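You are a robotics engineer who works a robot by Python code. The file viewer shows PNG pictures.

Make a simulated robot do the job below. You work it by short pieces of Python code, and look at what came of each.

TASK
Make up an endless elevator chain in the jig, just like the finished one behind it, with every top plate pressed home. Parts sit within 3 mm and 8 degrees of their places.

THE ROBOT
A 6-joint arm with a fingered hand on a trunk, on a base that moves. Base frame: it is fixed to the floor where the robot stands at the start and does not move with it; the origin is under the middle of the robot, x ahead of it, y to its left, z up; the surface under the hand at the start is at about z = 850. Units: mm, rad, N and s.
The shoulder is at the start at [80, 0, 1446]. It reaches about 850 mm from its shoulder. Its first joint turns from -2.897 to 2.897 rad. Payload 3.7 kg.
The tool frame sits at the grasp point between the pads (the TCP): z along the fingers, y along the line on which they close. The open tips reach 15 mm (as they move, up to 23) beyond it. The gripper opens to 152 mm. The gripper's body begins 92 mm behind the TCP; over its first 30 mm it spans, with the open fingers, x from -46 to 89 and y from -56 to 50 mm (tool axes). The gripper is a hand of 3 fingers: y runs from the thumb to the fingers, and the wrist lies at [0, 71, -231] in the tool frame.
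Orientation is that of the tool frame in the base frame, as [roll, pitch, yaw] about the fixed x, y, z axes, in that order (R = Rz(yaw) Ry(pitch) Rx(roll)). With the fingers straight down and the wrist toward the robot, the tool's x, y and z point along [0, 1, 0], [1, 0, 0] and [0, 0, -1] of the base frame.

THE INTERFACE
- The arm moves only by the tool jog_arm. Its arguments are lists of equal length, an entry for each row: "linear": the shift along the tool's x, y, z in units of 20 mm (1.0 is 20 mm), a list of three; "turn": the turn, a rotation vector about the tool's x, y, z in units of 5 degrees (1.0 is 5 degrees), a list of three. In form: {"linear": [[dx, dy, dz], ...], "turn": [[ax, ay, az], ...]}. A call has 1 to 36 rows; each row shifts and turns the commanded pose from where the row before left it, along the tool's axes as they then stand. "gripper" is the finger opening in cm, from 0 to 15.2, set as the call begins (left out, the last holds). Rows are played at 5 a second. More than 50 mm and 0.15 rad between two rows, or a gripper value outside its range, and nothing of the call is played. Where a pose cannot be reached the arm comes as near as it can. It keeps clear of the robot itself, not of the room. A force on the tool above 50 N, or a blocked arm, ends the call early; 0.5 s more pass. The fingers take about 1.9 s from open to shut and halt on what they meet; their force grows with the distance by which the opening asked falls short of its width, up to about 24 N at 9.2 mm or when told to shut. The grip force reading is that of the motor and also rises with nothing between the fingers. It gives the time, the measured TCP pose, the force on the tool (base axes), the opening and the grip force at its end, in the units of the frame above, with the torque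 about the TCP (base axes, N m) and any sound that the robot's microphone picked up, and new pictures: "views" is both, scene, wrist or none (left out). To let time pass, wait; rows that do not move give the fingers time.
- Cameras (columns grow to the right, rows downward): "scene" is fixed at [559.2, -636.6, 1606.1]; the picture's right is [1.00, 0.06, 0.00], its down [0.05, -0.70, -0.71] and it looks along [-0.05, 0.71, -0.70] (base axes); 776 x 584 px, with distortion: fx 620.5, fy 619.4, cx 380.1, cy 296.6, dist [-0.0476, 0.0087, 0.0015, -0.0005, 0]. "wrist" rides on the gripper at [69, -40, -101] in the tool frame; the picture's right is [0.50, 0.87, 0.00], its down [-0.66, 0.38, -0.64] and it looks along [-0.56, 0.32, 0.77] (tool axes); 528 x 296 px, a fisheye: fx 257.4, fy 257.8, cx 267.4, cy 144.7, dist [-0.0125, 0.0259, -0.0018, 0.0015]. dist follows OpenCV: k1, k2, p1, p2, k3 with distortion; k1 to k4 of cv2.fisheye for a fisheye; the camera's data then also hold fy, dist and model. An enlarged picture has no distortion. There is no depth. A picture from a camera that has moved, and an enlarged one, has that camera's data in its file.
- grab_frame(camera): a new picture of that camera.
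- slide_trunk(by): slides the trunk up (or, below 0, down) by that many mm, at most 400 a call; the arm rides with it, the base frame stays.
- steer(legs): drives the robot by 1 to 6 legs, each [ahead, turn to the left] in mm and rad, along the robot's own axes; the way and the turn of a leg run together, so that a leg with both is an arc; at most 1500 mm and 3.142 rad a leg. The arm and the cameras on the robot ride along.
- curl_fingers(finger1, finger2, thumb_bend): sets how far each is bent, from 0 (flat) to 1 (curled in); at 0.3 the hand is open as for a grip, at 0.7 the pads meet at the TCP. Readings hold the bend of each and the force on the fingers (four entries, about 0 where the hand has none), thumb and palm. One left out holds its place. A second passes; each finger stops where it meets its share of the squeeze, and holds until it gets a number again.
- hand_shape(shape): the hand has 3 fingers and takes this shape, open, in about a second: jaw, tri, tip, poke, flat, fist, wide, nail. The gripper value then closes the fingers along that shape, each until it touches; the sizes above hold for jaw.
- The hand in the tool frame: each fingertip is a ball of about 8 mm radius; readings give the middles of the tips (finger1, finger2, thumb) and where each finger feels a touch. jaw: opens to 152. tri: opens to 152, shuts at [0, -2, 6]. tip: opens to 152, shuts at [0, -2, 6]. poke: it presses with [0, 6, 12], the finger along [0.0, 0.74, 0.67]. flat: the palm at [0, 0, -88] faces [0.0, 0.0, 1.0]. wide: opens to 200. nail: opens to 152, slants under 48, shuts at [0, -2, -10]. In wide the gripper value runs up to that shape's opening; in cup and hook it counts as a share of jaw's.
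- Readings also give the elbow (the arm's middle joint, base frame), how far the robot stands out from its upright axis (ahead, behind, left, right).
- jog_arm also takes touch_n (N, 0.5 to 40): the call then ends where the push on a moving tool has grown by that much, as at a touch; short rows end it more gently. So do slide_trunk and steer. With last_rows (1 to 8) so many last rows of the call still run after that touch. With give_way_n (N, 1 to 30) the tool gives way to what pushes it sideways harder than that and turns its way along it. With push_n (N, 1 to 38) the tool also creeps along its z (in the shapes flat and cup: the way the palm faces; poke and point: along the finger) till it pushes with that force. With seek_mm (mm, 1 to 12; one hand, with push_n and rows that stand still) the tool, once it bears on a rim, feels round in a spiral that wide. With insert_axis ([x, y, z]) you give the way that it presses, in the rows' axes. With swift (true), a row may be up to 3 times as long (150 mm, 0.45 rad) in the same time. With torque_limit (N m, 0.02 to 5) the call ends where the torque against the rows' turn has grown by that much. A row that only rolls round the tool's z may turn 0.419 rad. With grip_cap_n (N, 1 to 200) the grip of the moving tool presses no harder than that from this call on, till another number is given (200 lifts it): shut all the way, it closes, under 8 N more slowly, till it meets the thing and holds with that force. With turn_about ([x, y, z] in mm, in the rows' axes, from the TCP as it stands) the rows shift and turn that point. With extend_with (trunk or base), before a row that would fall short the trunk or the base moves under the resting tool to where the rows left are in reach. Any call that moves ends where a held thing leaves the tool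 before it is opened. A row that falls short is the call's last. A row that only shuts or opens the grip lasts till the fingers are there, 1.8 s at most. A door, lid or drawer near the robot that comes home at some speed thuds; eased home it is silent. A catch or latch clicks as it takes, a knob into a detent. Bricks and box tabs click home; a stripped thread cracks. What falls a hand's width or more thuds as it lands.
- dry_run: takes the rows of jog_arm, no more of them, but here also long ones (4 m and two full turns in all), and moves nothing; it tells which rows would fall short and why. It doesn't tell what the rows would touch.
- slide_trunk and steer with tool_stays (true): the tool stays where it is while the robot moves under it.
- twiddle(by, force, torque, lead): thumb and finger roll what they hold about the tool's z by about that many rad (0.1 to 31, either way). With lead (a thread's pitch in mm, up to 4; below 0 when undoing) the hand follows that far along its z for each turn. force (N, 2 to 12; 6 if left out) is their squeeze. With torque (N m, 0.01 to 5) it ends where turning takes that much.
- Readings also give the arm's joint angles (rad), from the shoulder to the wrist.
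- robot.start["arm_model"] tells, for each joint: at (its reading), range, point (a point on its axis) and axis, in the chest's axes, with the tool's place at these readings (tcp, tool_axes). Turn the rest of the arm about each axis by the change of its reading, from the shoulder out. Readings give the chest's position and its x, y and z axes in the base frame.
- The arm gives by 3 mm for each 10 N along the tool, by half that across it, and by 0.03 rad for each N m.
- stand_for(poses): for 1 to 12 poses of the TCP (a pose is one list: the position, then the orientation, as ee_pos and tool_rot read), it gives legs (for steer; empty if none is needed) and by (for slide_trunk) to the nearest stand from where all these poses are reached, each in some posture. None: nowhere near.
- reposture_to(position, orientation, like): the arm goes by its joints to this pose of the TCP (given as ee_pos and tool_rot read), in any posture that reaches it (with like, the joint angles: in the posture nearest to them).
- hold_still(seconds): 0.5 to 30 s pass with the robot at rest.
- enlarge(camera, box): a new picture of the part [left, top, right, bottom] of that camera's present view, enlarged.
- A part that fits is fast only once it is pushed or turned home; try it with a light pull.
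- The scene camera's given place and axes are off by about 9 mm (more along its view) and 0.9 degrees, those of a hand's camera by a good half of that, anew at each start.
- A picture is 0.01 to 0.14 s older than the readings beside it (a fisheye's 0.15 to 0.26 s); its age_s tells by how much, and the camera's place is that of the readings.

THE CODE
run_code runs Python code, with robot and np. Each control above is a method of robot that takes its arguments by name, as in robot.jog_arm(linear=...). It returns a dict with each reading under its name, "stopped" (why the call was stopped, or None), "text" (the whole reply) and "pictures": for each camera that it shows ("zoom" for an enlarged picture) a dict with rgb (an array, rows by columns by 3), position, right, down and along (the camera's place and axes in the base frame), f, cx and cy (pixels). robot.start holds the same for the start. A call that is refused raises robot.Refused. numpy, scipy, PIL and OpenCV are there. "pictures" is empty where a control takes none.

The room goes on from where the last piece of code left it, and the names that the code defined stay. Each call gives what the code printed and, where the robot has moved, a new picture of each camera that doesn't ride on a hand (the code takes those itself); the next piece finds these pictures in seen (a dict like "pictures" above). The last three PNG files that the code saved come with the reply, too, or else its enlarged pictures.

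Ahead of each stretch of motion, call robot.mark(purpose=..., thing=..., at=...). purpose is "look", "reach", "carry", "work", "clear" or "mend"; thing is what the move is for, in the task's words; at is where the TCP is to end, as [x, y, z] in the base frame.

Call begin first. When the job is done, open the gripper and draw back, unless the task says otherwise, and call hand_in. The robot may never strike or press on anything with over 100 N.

Request:
begin()

```text
The code runs in /workdir/runs/start0.
clock: 0.0
ee_pos: [535.6, 28.0, 922.5]
tool_rot: [3.141, -0.001, 1.571]
contact_force: [0.7, 0.3, -0.5]
moment: [-0.01, -0.03, 0.01]
grip_width: 152.1
grasp_force: 0.0
shape: jaw
bend: [0.3, 0.3, 0.3]
finger forces: [0.0, 0.0, 0.1, 0.0, 0.0, 0.0]
fingertips: [[73.7, 42.0, 6.6], [-73.4, 42.0, 5.5], [0.2, -83.8, 5.7]]
joint angles: [-0.052, 0.876, 0.0, 0.436, 0.037, -2.011, 0.056]
elbow: [364.8, 14.8, 1253.3]
trunk travel left (down, up): [-806.0, 34.0]
robot x, y, heading: [1.8, 0.5, -0.002]
stands out: [660.0, 268.0, 304.0, 304.0]
chest position: [0.2, 0.4, 1445.1]
chest axes: [[1.0, 0.0, 0.0], [0.0, 1.0, 0.0], [0.0, 0.0, 1.0]]
at 0 s; pictures: scene
```

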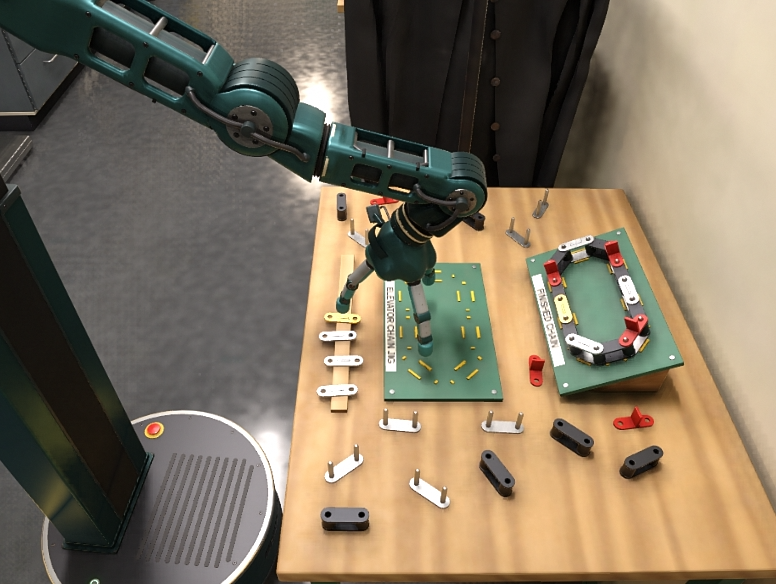

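```python
from PIL import Image
import cv2
print({k:(v if k not in('pictures',) else None) for k,v in robot.start.items()})
print({k:(v if k!='rgb' else v.shape) for k,v in robot.start['pictures']['scene'].items()})
r=robot.enlarge(camera='scene',box=[510,215,700,405])
print({k:(v if k!='rgb' else v.shape) for k,v in r['pictures']['zoom'].items()})
r=robot.enlarge(camera='scene',box=[310,240,510,420])
r=robot.enlarge(camera='scene',box=[310,170,570,280])
```

```text
{'stopped': None, 'text': 'clock: 0.0\nee_pos: [535.6, 28.0, 922.5]\ntool_rot: [3.141, -0.001, 1.571]\ncontact_force: [0.7, 0.3, -0.5]\nmoment: [-0.01, -0.03, 0.01]\ngrip_width: 152.1\ngrasp_force: 0.0\nshape: jaw\nbend: [0.3, 0.3, 0.3]\nfinger forces: [0.0, 0.0, 0.1, 0.0, 0.0, 0.0]\nfingertips: [[73.7, 42.0, 6.6], [-73.4, 42.0, 5.5], [0.2, -83.8, 5.7]]\njoint angles: [-0.052, 0.876, 0.0, 0.436, 0.037, -2.011, 0.056]\nelbow: [364.8, 14.8, 1253.3]\ntrunk travel left (down, up): [-806.0, 34.0]\nrobot x, y, heading: [1.8, 0.5, -0.002]\nstands out: [660.0, 268.0, 304.0, 304.0]\nchest position: [0.2, 0.4, 1445.1]\nchest axes: [[1.0, 0.0, 0.0], [0.0, 1.0, 0.0], [0.0, 0.0, 1.0]]', 'clock': 0.0, 'ee_pos': [535.6, 28.0, 922.5], 'tool_rot': [3.141, -0.001, 1.571], 'contact_force': [0.7, 0.3, -0.5], 'moment': [-0.01, -0.03, 0.01], 'grip_width': 152.1, 'grasp_force': 0.0, 'shape': 'jaw', 'bend': [0.3, 0.3, 0.3], 'finger forces': [0.0, 0.0, 0.1, 0.0, 0.0, 0.0], 'fingertips': [[73.7, 42.0, 6.6], [-73.4, 42.0, 5.5], [0.2, -83.8, 5.7]], 'joint angles': [-0.052, 0.876, 0.0, 0.436, 0.037, -2.011, 0.056], 'elbow': [364.8, 14.8, 1253.3], 'trunk travel left (down, up)': [-806.0, 34.0], 'robot x, y, heading': [1.8, 0.5, -0.002], 'stands out': [660.0, 268.0, 304.0, 304.0], 'chest position': [0.2, 0.4, 1445.1], 'chest axes': [[1.0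, 0.0, 0.0], [0.0, 1.0, 0.0], [0.0, 0.0, 1.0]], 'pictures': None, 'arm_model': {'at': [-0.05184, 0.87598, 0.0, 0.43668, 0.03683, -2.0101, 0.05533], 'range': [[-2.86234, 2.86234], [-1.15192, 2.16421], [0.0, 0.0], [0.03491, 2.56563], [-2.86234, 2.86234], [-2.00713, 0.95993], [-3.00197, 3.00197]], 'point': [[79.9, 0.0, 98.3], [79.9, 0.0, 0.1], [158.5, 4.1, -65.5], [364.2, 14.7, -191.5], [436.1, 18.4, -246.7], [608.0, 27.4, -292.1], [563.0, 27.4, -345.8]], 'axis': [[0.0, 0.0, -1.0], [0.0518, -0.9987, 0.0], [0.0, 0.0, 0.0], [0.0518, -0.9987, 0.0], [0.9656, 0.0501, -0.2551], [0.0424, -0.9985, -0.0356], [-0.6428, 0.0, -0.766]], 'slides': [False, False, False, False, False, False, False], 'tcp': [537.3, 27.4, -522.7], 'tool_axes': [[-0.0001, 1.0, 0.0001], [1.0, 0.0001, 0.0], [0.0, 0.0001, -1.0]]}}
{'position': array([ 559.2, -636.6, 1606.1]), 'right': array([0.9979, 0.0641, 0.    ]), 'down': array([ 0.0452, -0.7026, -0.7101]), 'along': array([-0.0455,  0.7086, -0.7041]), 'f': 620.5, 'cx': 380.1, 'cy': 296.6, 'fy': 619.4, 'dist': array([-0.0476,  0.0087,  0.0015, -0.0005,  0.    ]), 'model': 'radial', 'age_s': 0.042, 'rgb': (584, 776, 3)}
{'position': array([ 559.2, -636.6, 1606.1]), 'right': array([0.9979, 0.0641, 0.    ]), 'down': array([ 0.0452, -0.7026, -0.7101]), 'along': array([-0.0455,  0.7086, -0.7041]), 'f': 1876.1, 'cx': -299.5, 'cy': 251.4, 'age_s': 0.042, 'rgb': (584, 776, 3)}
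at 0 s; pictures: 002_zoom.png, 003_zoom.png, 004_zoom.png
```

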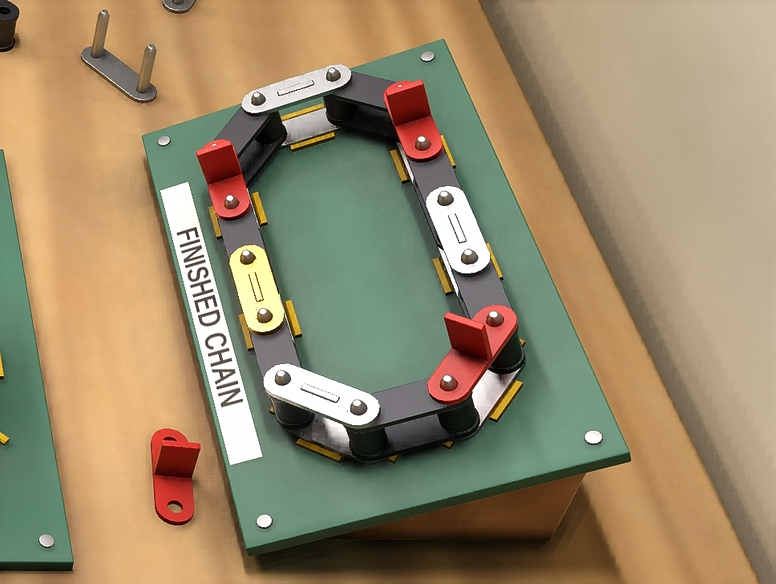

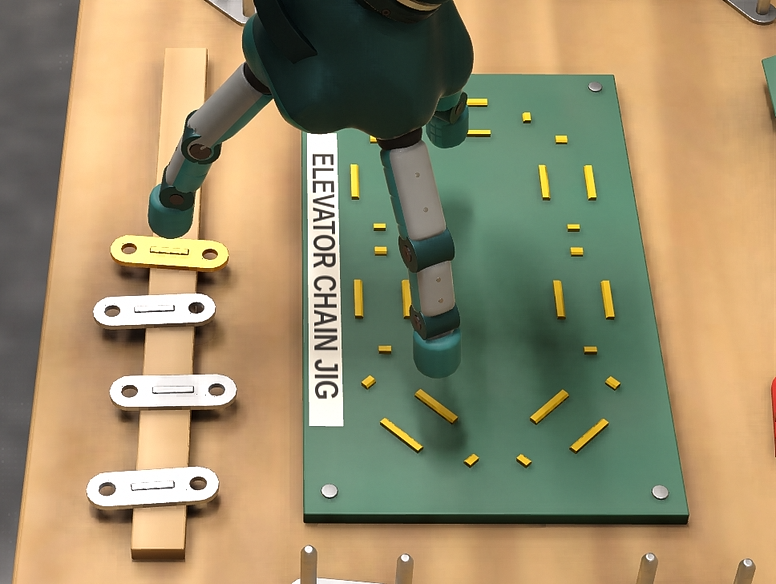

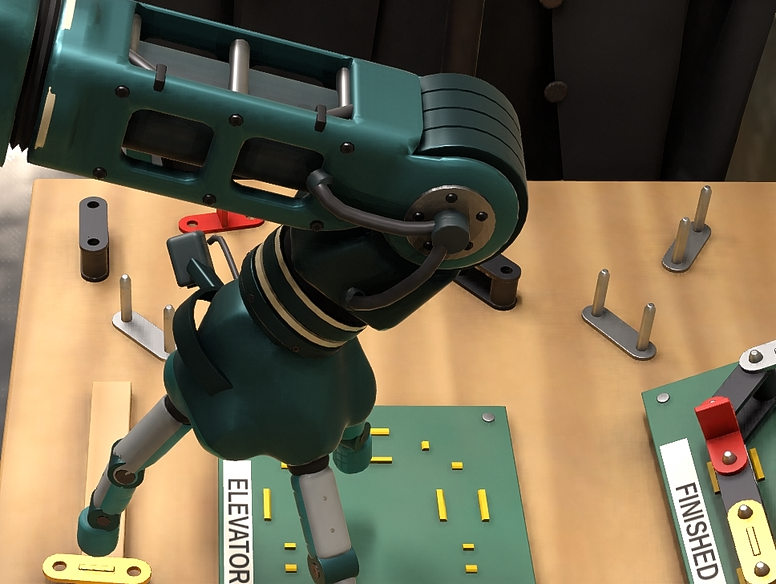

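```python
r=robot.enlarge(camera='scene',box=[310,390,530,550])
r=robot.enlarge(camera='scene',box=[480,345,700,510])
r=robot.grab_frame(camera='wrist')
w0=r['pictures']['wrist']
print({k:(v if k!='rgb' else v.shape) for k,v in w0.items()})
Image.fromarray(w0['rgb']).resize((1584,888),Image.LANCZOS).save('w0.png')
```

```text
{'position': array([ 495.4,   96.3, 1024.8]), 'right': array([ 0.8659,  0.5001, -0.0012]), 'down': array([ 0.3833, -0.6621,  0.6439]), 'along': array([ 0.3212, -0.5581, -0.7651]), 'f': 257.4, 'cx': 267.4, 'cy': 144.7, 'fy': 257.8, 'dist': array([-0.0125,  0.0259, -0.0018,  0.0015]), 'model': 'fisheye', 'age_s': 0.244, 'rgb': (296, 528, 3)}
at 0 s; pictures: w0.png
```

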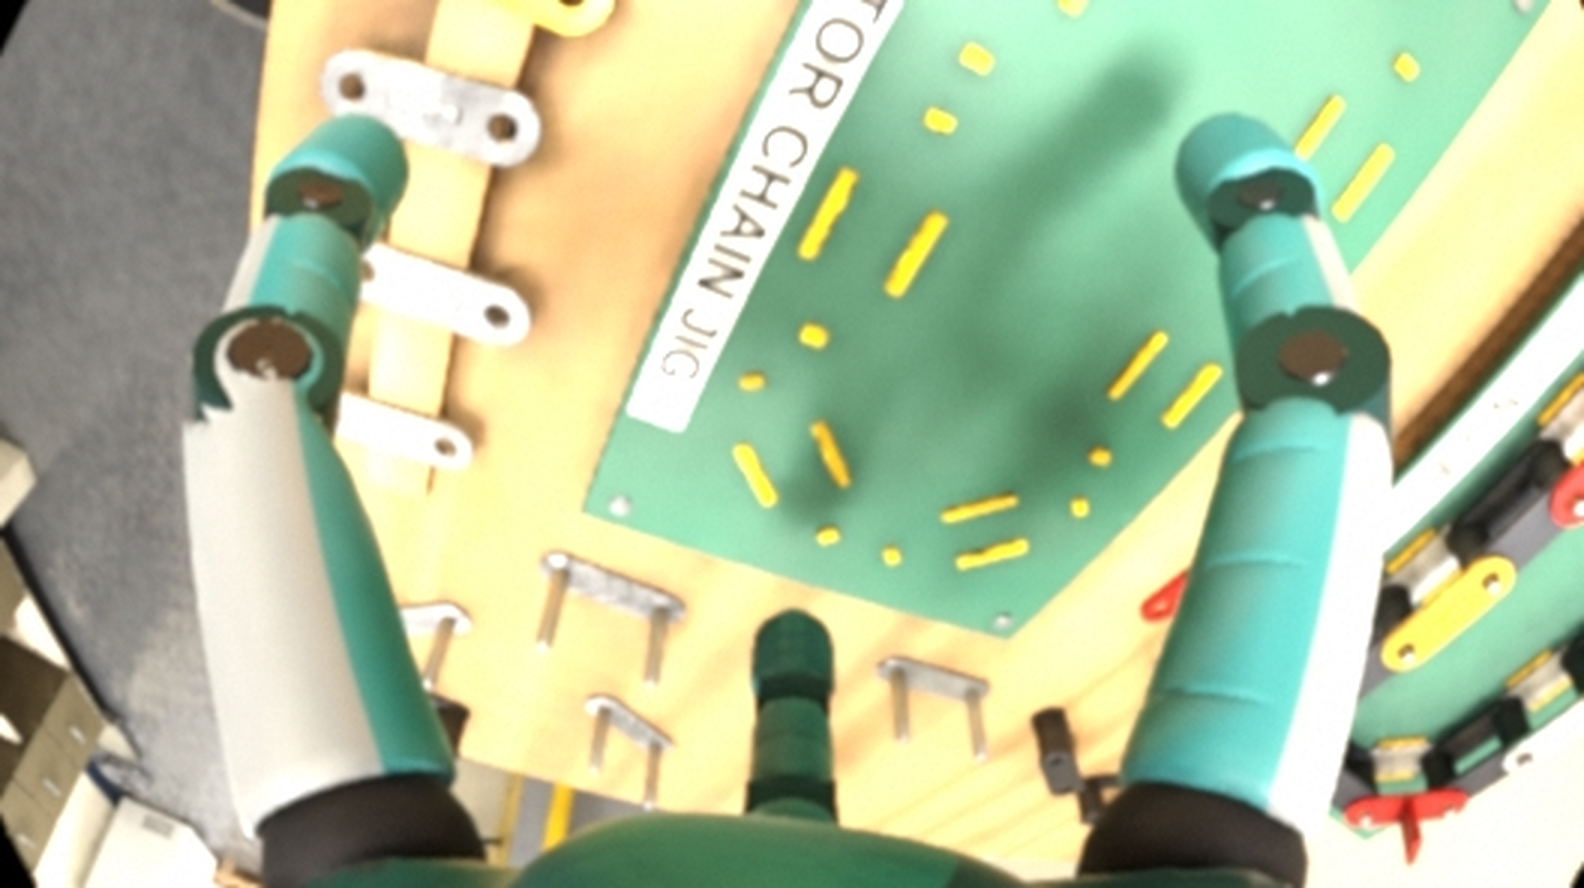

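```python
import pickle,os,time
from scipy.spatial.transform import Rotation as Rot
S0=robot.start['pictures']['scene']
def zoom(box,cam='scene'):
    return robot.enlarge(camera=cam,box=[int(b) for b in box])['pictures']['zoom']
def mosaic(x0,y0,x1,y1,K=6):
    # undistorted mosaic in the ideal pinhole with f=K*620.5
    F=K*620.5
    W=int((x1-x0)*K);H=int((y1-y0)*K)
    cx=(380.1-x0)*K; cy=(296.6-y0)*K
    out=np.zeros((H,W,3),np.float32);wt=np.zeros((H,W),np.float32)
    for yy in np.arange(y0-6,y1,84):
        for xx in np.arange(x0-6,x1,114):
            xx=min(max(xx,0),776-129);y_=min(max(yy,0),584-97)
            z=zoom([xx,y_,xx+129,y_+97])
            s=F/z['f']
            M=np.array([[s,0,cx-s*z['cx']],[0,s,cy-s*z['cy']]])
            h,w=z['rgb'].shape[:2]
            m=np.minimum.outer(np.minimum(np.arange(h),np.arange(h)[::-1]),np.minimum(np.arange(w),np.arange(w)[::-1])).astype(np.float32)
            m=np.clip(m,0,30)+1e-3
            a=cv2.warpAffine(z['rgb'].astype(np.float32),M,(W,H),flags=cv2.INTER_CUBIC,borderMode=cv2.BORDER_REPLICATE)
            b=cv2.warpAffine(m,M,(W,H))
            out+=a*b[...,None];wt+=b
    out=np.clip(out/np.maximum(wt,1e-6)[...,None],0,255).astype(np.uint8)
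    return dict(rgb=out,f=F,cx=cx,cy=cy,position=S0['position'],right=S0['right'],down=S0['down'],along=S0['along'])
t=time.time()
M0=mosaic(300,180,720,550)
print(time.time()-t,M0['rgb'].shape)
pickle.dump(M0,open('M0.pkl','wb'))
Image.fromarray(M0['rgb']).save('M0.png')
Image.fromarray(M0['rgb'][1250:2220,0:1400]).save('a.png')
Image.fromarray(M0['rgb'][1000:2000,1100:2400]).save('b.png')
print(os.getcwd())
```

```text
43.92294764518738 (2220, 2520, 3)
/workdir/runs/start0
at 0 s; pictures: a.png, b.png
```

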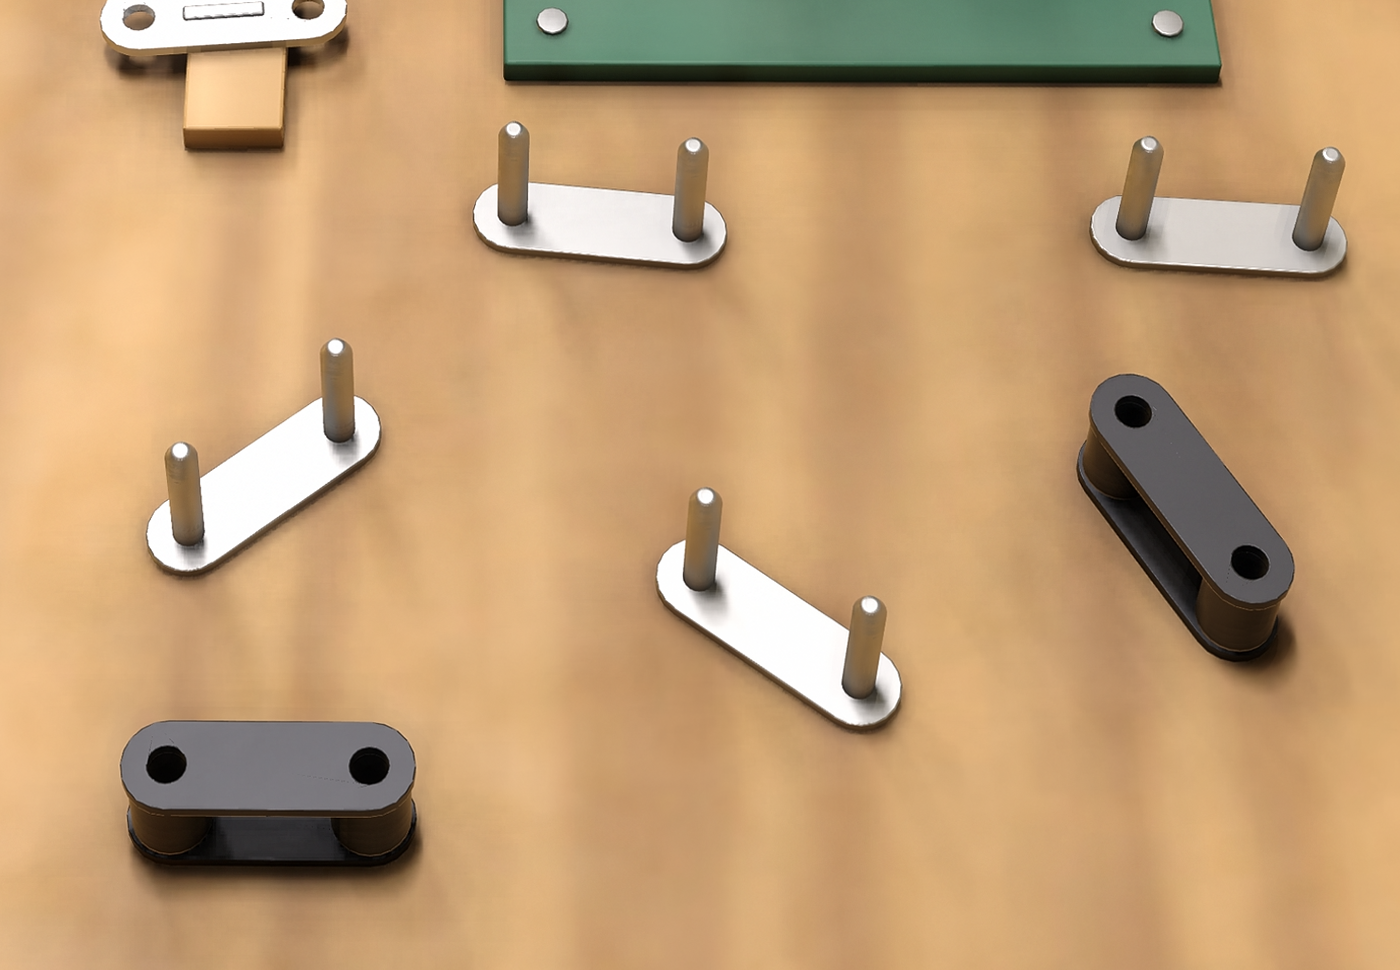

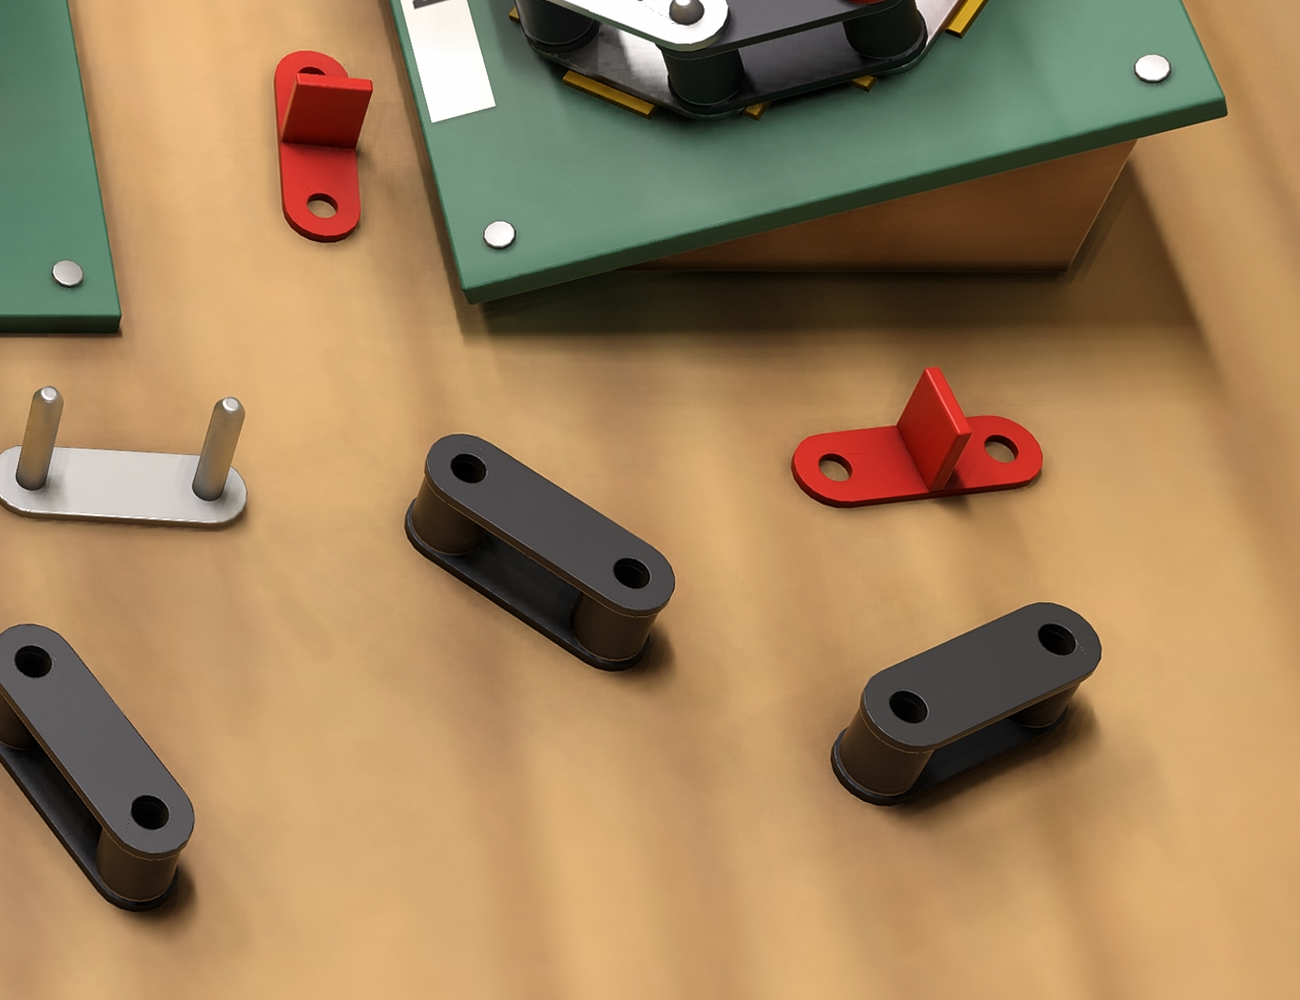

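```python
Image.fromarray(M0['rgb'][250:1350,1300:2400]).save('a.png')
Image.fromarray(M0['rgb'][400:1450,50:1300]).save('b.png')
Image.fromarray(M0['rgb'][0:550,100:1600]).save('c.png')
```

```text
at 0 s; pictures: a.png, b.png, c.png
```

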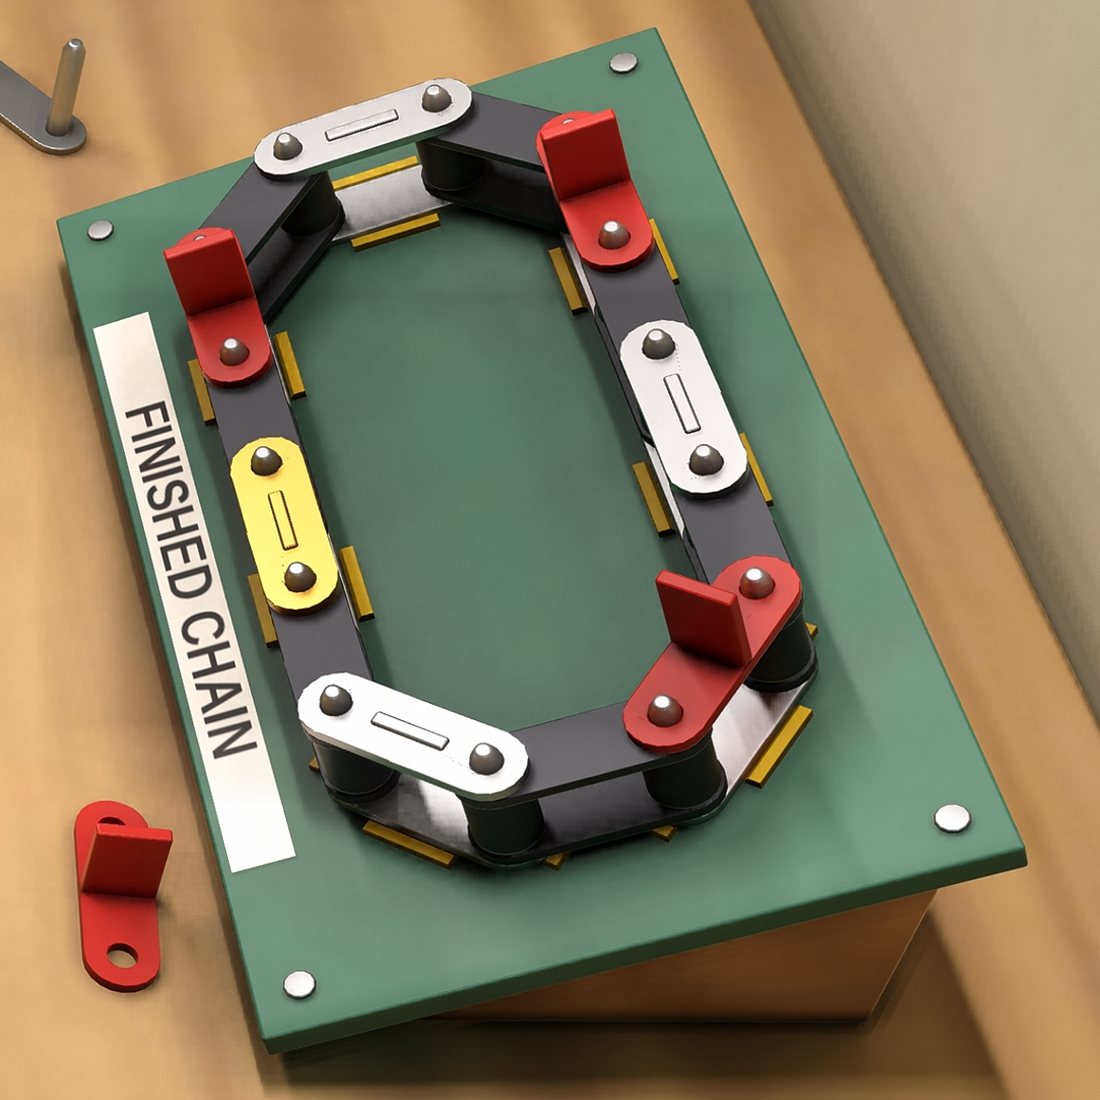

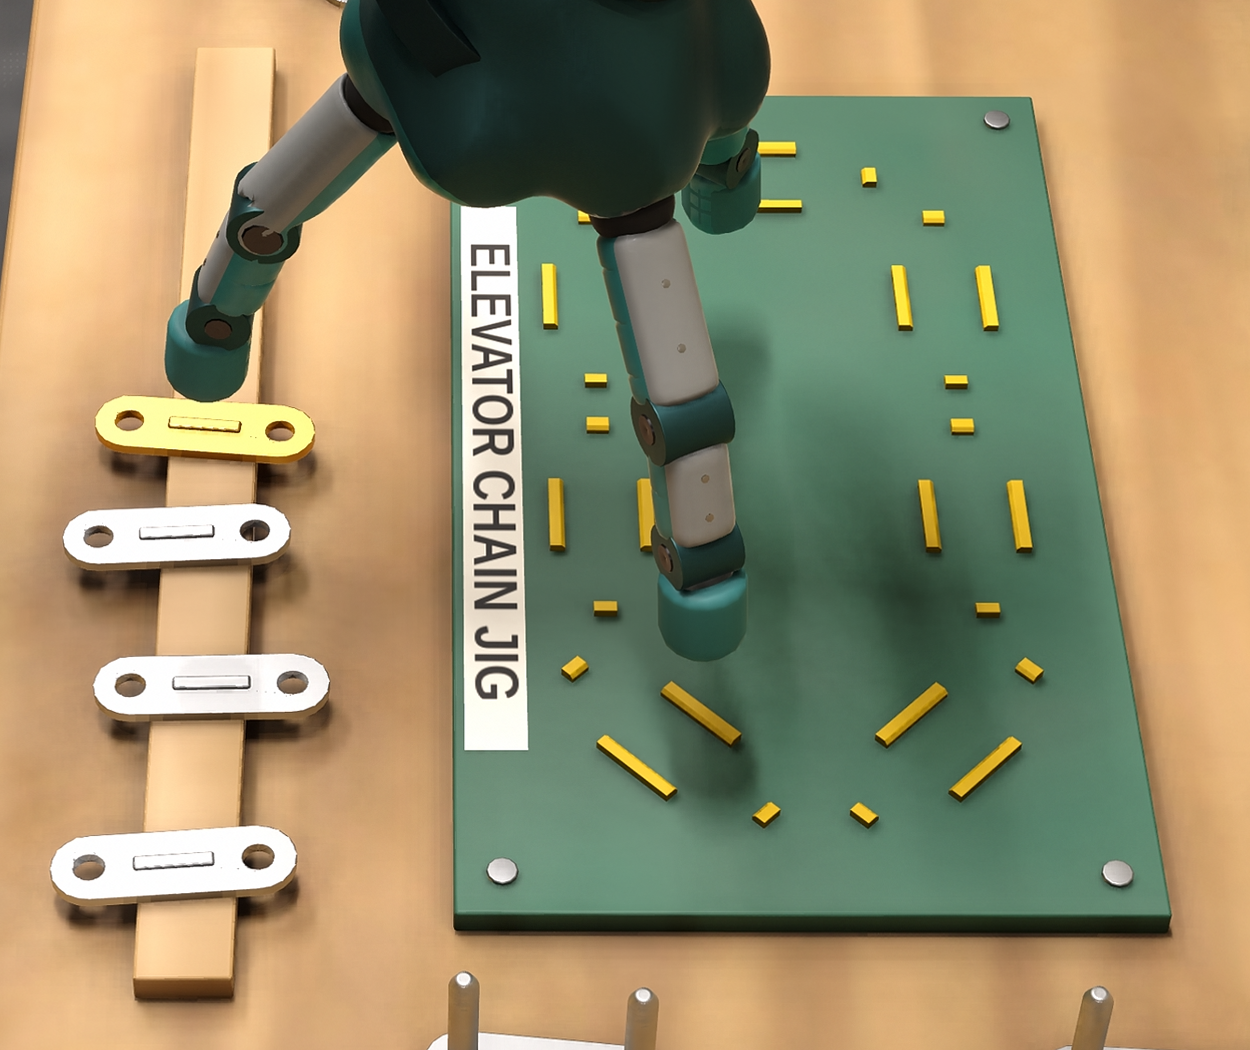

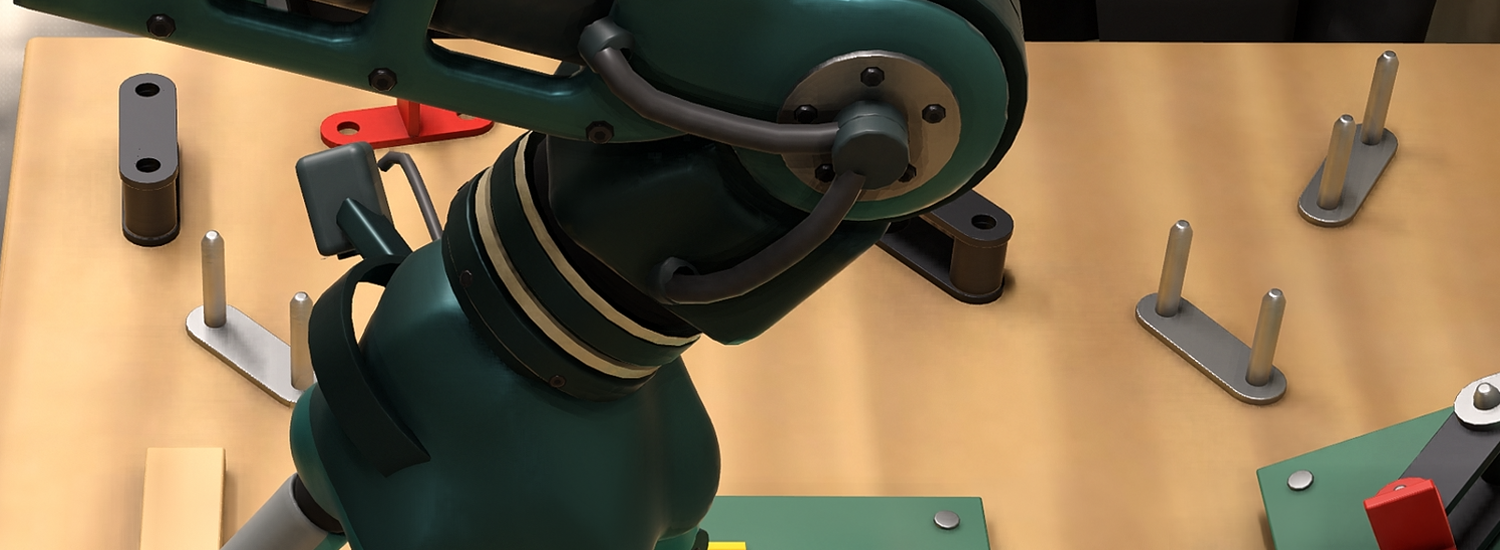

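```python
def camR(p): return np.array([p['right'],p['down'],p['along']],float)
def ray(p,u,v):
    d=np.array([(u-p['cx'])/p['f'],(v-p['cy'])/p['f'],1.0])@camR(p); return d/np.linalg.norm(d)
def bp(p,u,v,z):
    d=ray(p,u,v);o=np.array(p['position']);return o+d*(z-o[2])/d[2]
def proj(p,X):
    c=(np.atleast_2d(X)-p['position'])@camR(p).T
    return np.c_[p['f']*c[:,0]/c[:,2]+p['cx'],p['f']*c[:,1]/c[:,2]+p['cy']]
np.set_printoptions(precision=2,suppress=True,linewidth=160)
A=lambda u,v:(u,v+1250)
for n,a,b,z in [('pin1 tips',(514,129),(693,145),885),('pin2',(1149,144),(1331,154),885),('pin3',(180,450),(336,346),885),('pin4',(706,496),(870,605),885),('blk1',(166,764),(369,766),875),('blk2',(1133,411),(1249,563),875)]:
    P=bp(M0,*A(*a),z);Q=bp(M0,*A(*b),z);print(n,P,Q,np.linalg.norm(P-Q))
# pin height
for tip,base in [((514,129),(513,213)),((693,145),(688,229)),((706,496),(699,577)),((180,450),(188,533))]:
    Bp=bp(M0,*A(*base),852.5)
    for z in (880,885,890): print(z,bp(M0,*A(*tip),z)-Bp,end=' ')
    print()
B=lambda u,v:(u+50,v+400)
for q in [(454,914),(1171,915),(1031,97),(502,870),(1117,873),(997,119)]: print(bp(M0,*B(*q),856))
for q in [(454,930),(1170,932),(134,997),(233,996)]: print(bp(M0,*B(*q),850))
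for q in [(134,979),(235,978),(197,47),(274,48)]: print(bp(M0,*B(*q),856))
def ortho(p,z,x0,x1,y0,y1,s=4):
    xs=np.arange(x0,x1,1/s);ys=np.arange(y1,y0,-1/s)
    X,Y=np.meshgrid(xs,ys)
    uv=proj(p,np.c_[X.ravel(),Y.ravel(),np.full(X.size,z)]).astype(np.float32)
    return cv2.remap(p['rgb'],uv[:,0].reshape(X.shape),uv[:,1].reshape(X.shape),cv2.INTER_CUBIC)
Image.fromarray(ortho(M0,856,400,950,-330,400,2)).save('a.png')
```

```text
pin1 tips [ 534.72 -134.1   885.  ] [ 576.33 -135.87  885.  ] 41.64265709625532
pin2 [ 681.68 -128.83  885.  ] [ 723.46 -128.91  885.  ] 41.78075323065638
pin3 [ 467.4  -221.92  885.  ] [ 498.74 -194.13  885.  ] 41.88051545348125
pin4 [ 581.24 -225.65  885.  ] [ 616.06 -248.73  885.  ] 41.78061545965137
blk1 [ 472.01 -288.1   875.  ] [ 513.71 -285.85  875.  ] 41.7606455154891
blk2 [ 675.39 -193.07  875.  ] [ 697.99 -228.39  875.  ] 41.93253656109211
880 [-0.22  4.81 27.5 ] 885 [-0.05  1.33 32.5 ] 890 [ 0.12 -2.16 37.5 ] 
880 [-0.03  4.82 27.5 ] 885 [-0.15  1.35 32.5 ] 890 [-0.27 -2.12 37.5 ] 
880 [ 0.28  4.18 27.5 ] 885 [ 0.13  1.33 32.5 ] 890 [-0.03 -1.52 37.5 ] 
880 [-0.77  4.57 27.5 ] 885 [-0.14  1.69 32.5 ] 890 [ 0.5  -1.18 37.5 ] 
[530.18 -94.95 856.  ]
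[705.69 -83.98 856.  ]
[686.54 216.88 856.  ]
[541.26 -80.93 856.  ]
[693.31 -72.08 856.  ]
[675.83 206.23 856.  ]
[530.24 -95.41 850.  ]
[706.22 -84.7  850.  ]
[ 453.95 -120.07  850.  ]
[ 477.88 -118.24  850.  ]
[ 454.15 -119.    856.  ]
[ 478.48 -117.15  856.  ]
[432.06 223.66 856.  ]
[455.7  224.71 856.  ]
at 0 s; pictures: a.png
```

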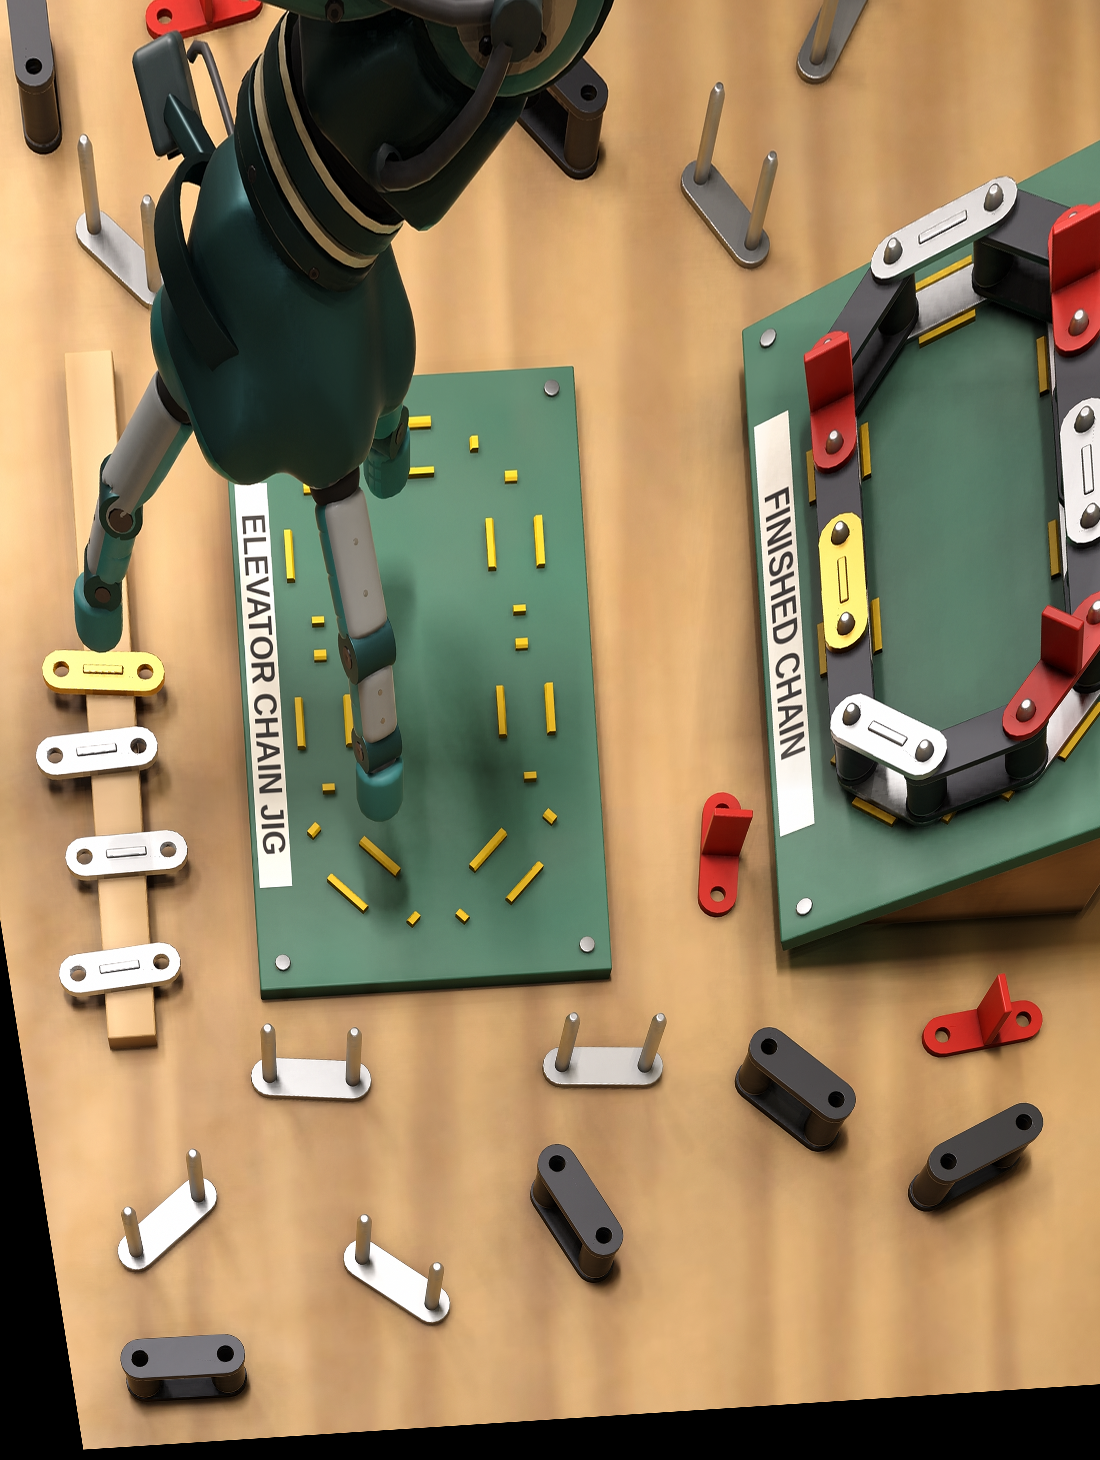

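```python
z1=zoom([240,40,350,125],'wrist');print({k:(v if k!='rgb' else v.shape) for k,v in z1.items()})
z2=zoom([95,0,200,70],'wrist');print({k:(v if k!='rgb' else v.shape) for k,v in z2.items()})
Image.fromarray(z1['rgb']).resize((z1['rgb'].shape[1]*2,z1['rgb'].shape[0]*2),Image.LANCZOS).save('a.png')
Image.fromarray(z2['rgb']).resize((z2['rgb'].shape[1]*2,z2['rgb'].shape[0]*2),Image.LANCZOS).save('b.png')
Image.fromarray(M0['rgb'][850:1260,850:1180]).resize((990,1230),Image.LANCZOS).save('c.png')
```

```text
{'position': array([ 495.4,   96.3, 1024.8]), 'right': array([ 0.87,  0.5 , -0.  ]), 'down': array([ 0.38, -0.66,  0.64]), 'along': array([ 0.32, -0.56, -0.77]), 'f': 1131.5, 'cx': 127.9, 'cy': 560.4, 'age_s': 0.244, 'rgb': (528, 528, 3)}
{'position': array([ 495.4,   96.3, 1024.8]), 'right': array([ 0.87,  0.5 , -0.  ]), 'down': array([ 0.38, -0.66,  0.64]), 'along': array([ 0.32, -0.56, -0.77]), 'f': 836.9, 'cx': 759.2, 'cy': 710.0, 'age_s': 0.244, 'rgb': (528, 528, 3)}
at 0 s; pictures: a.png, b.png, c.png
```

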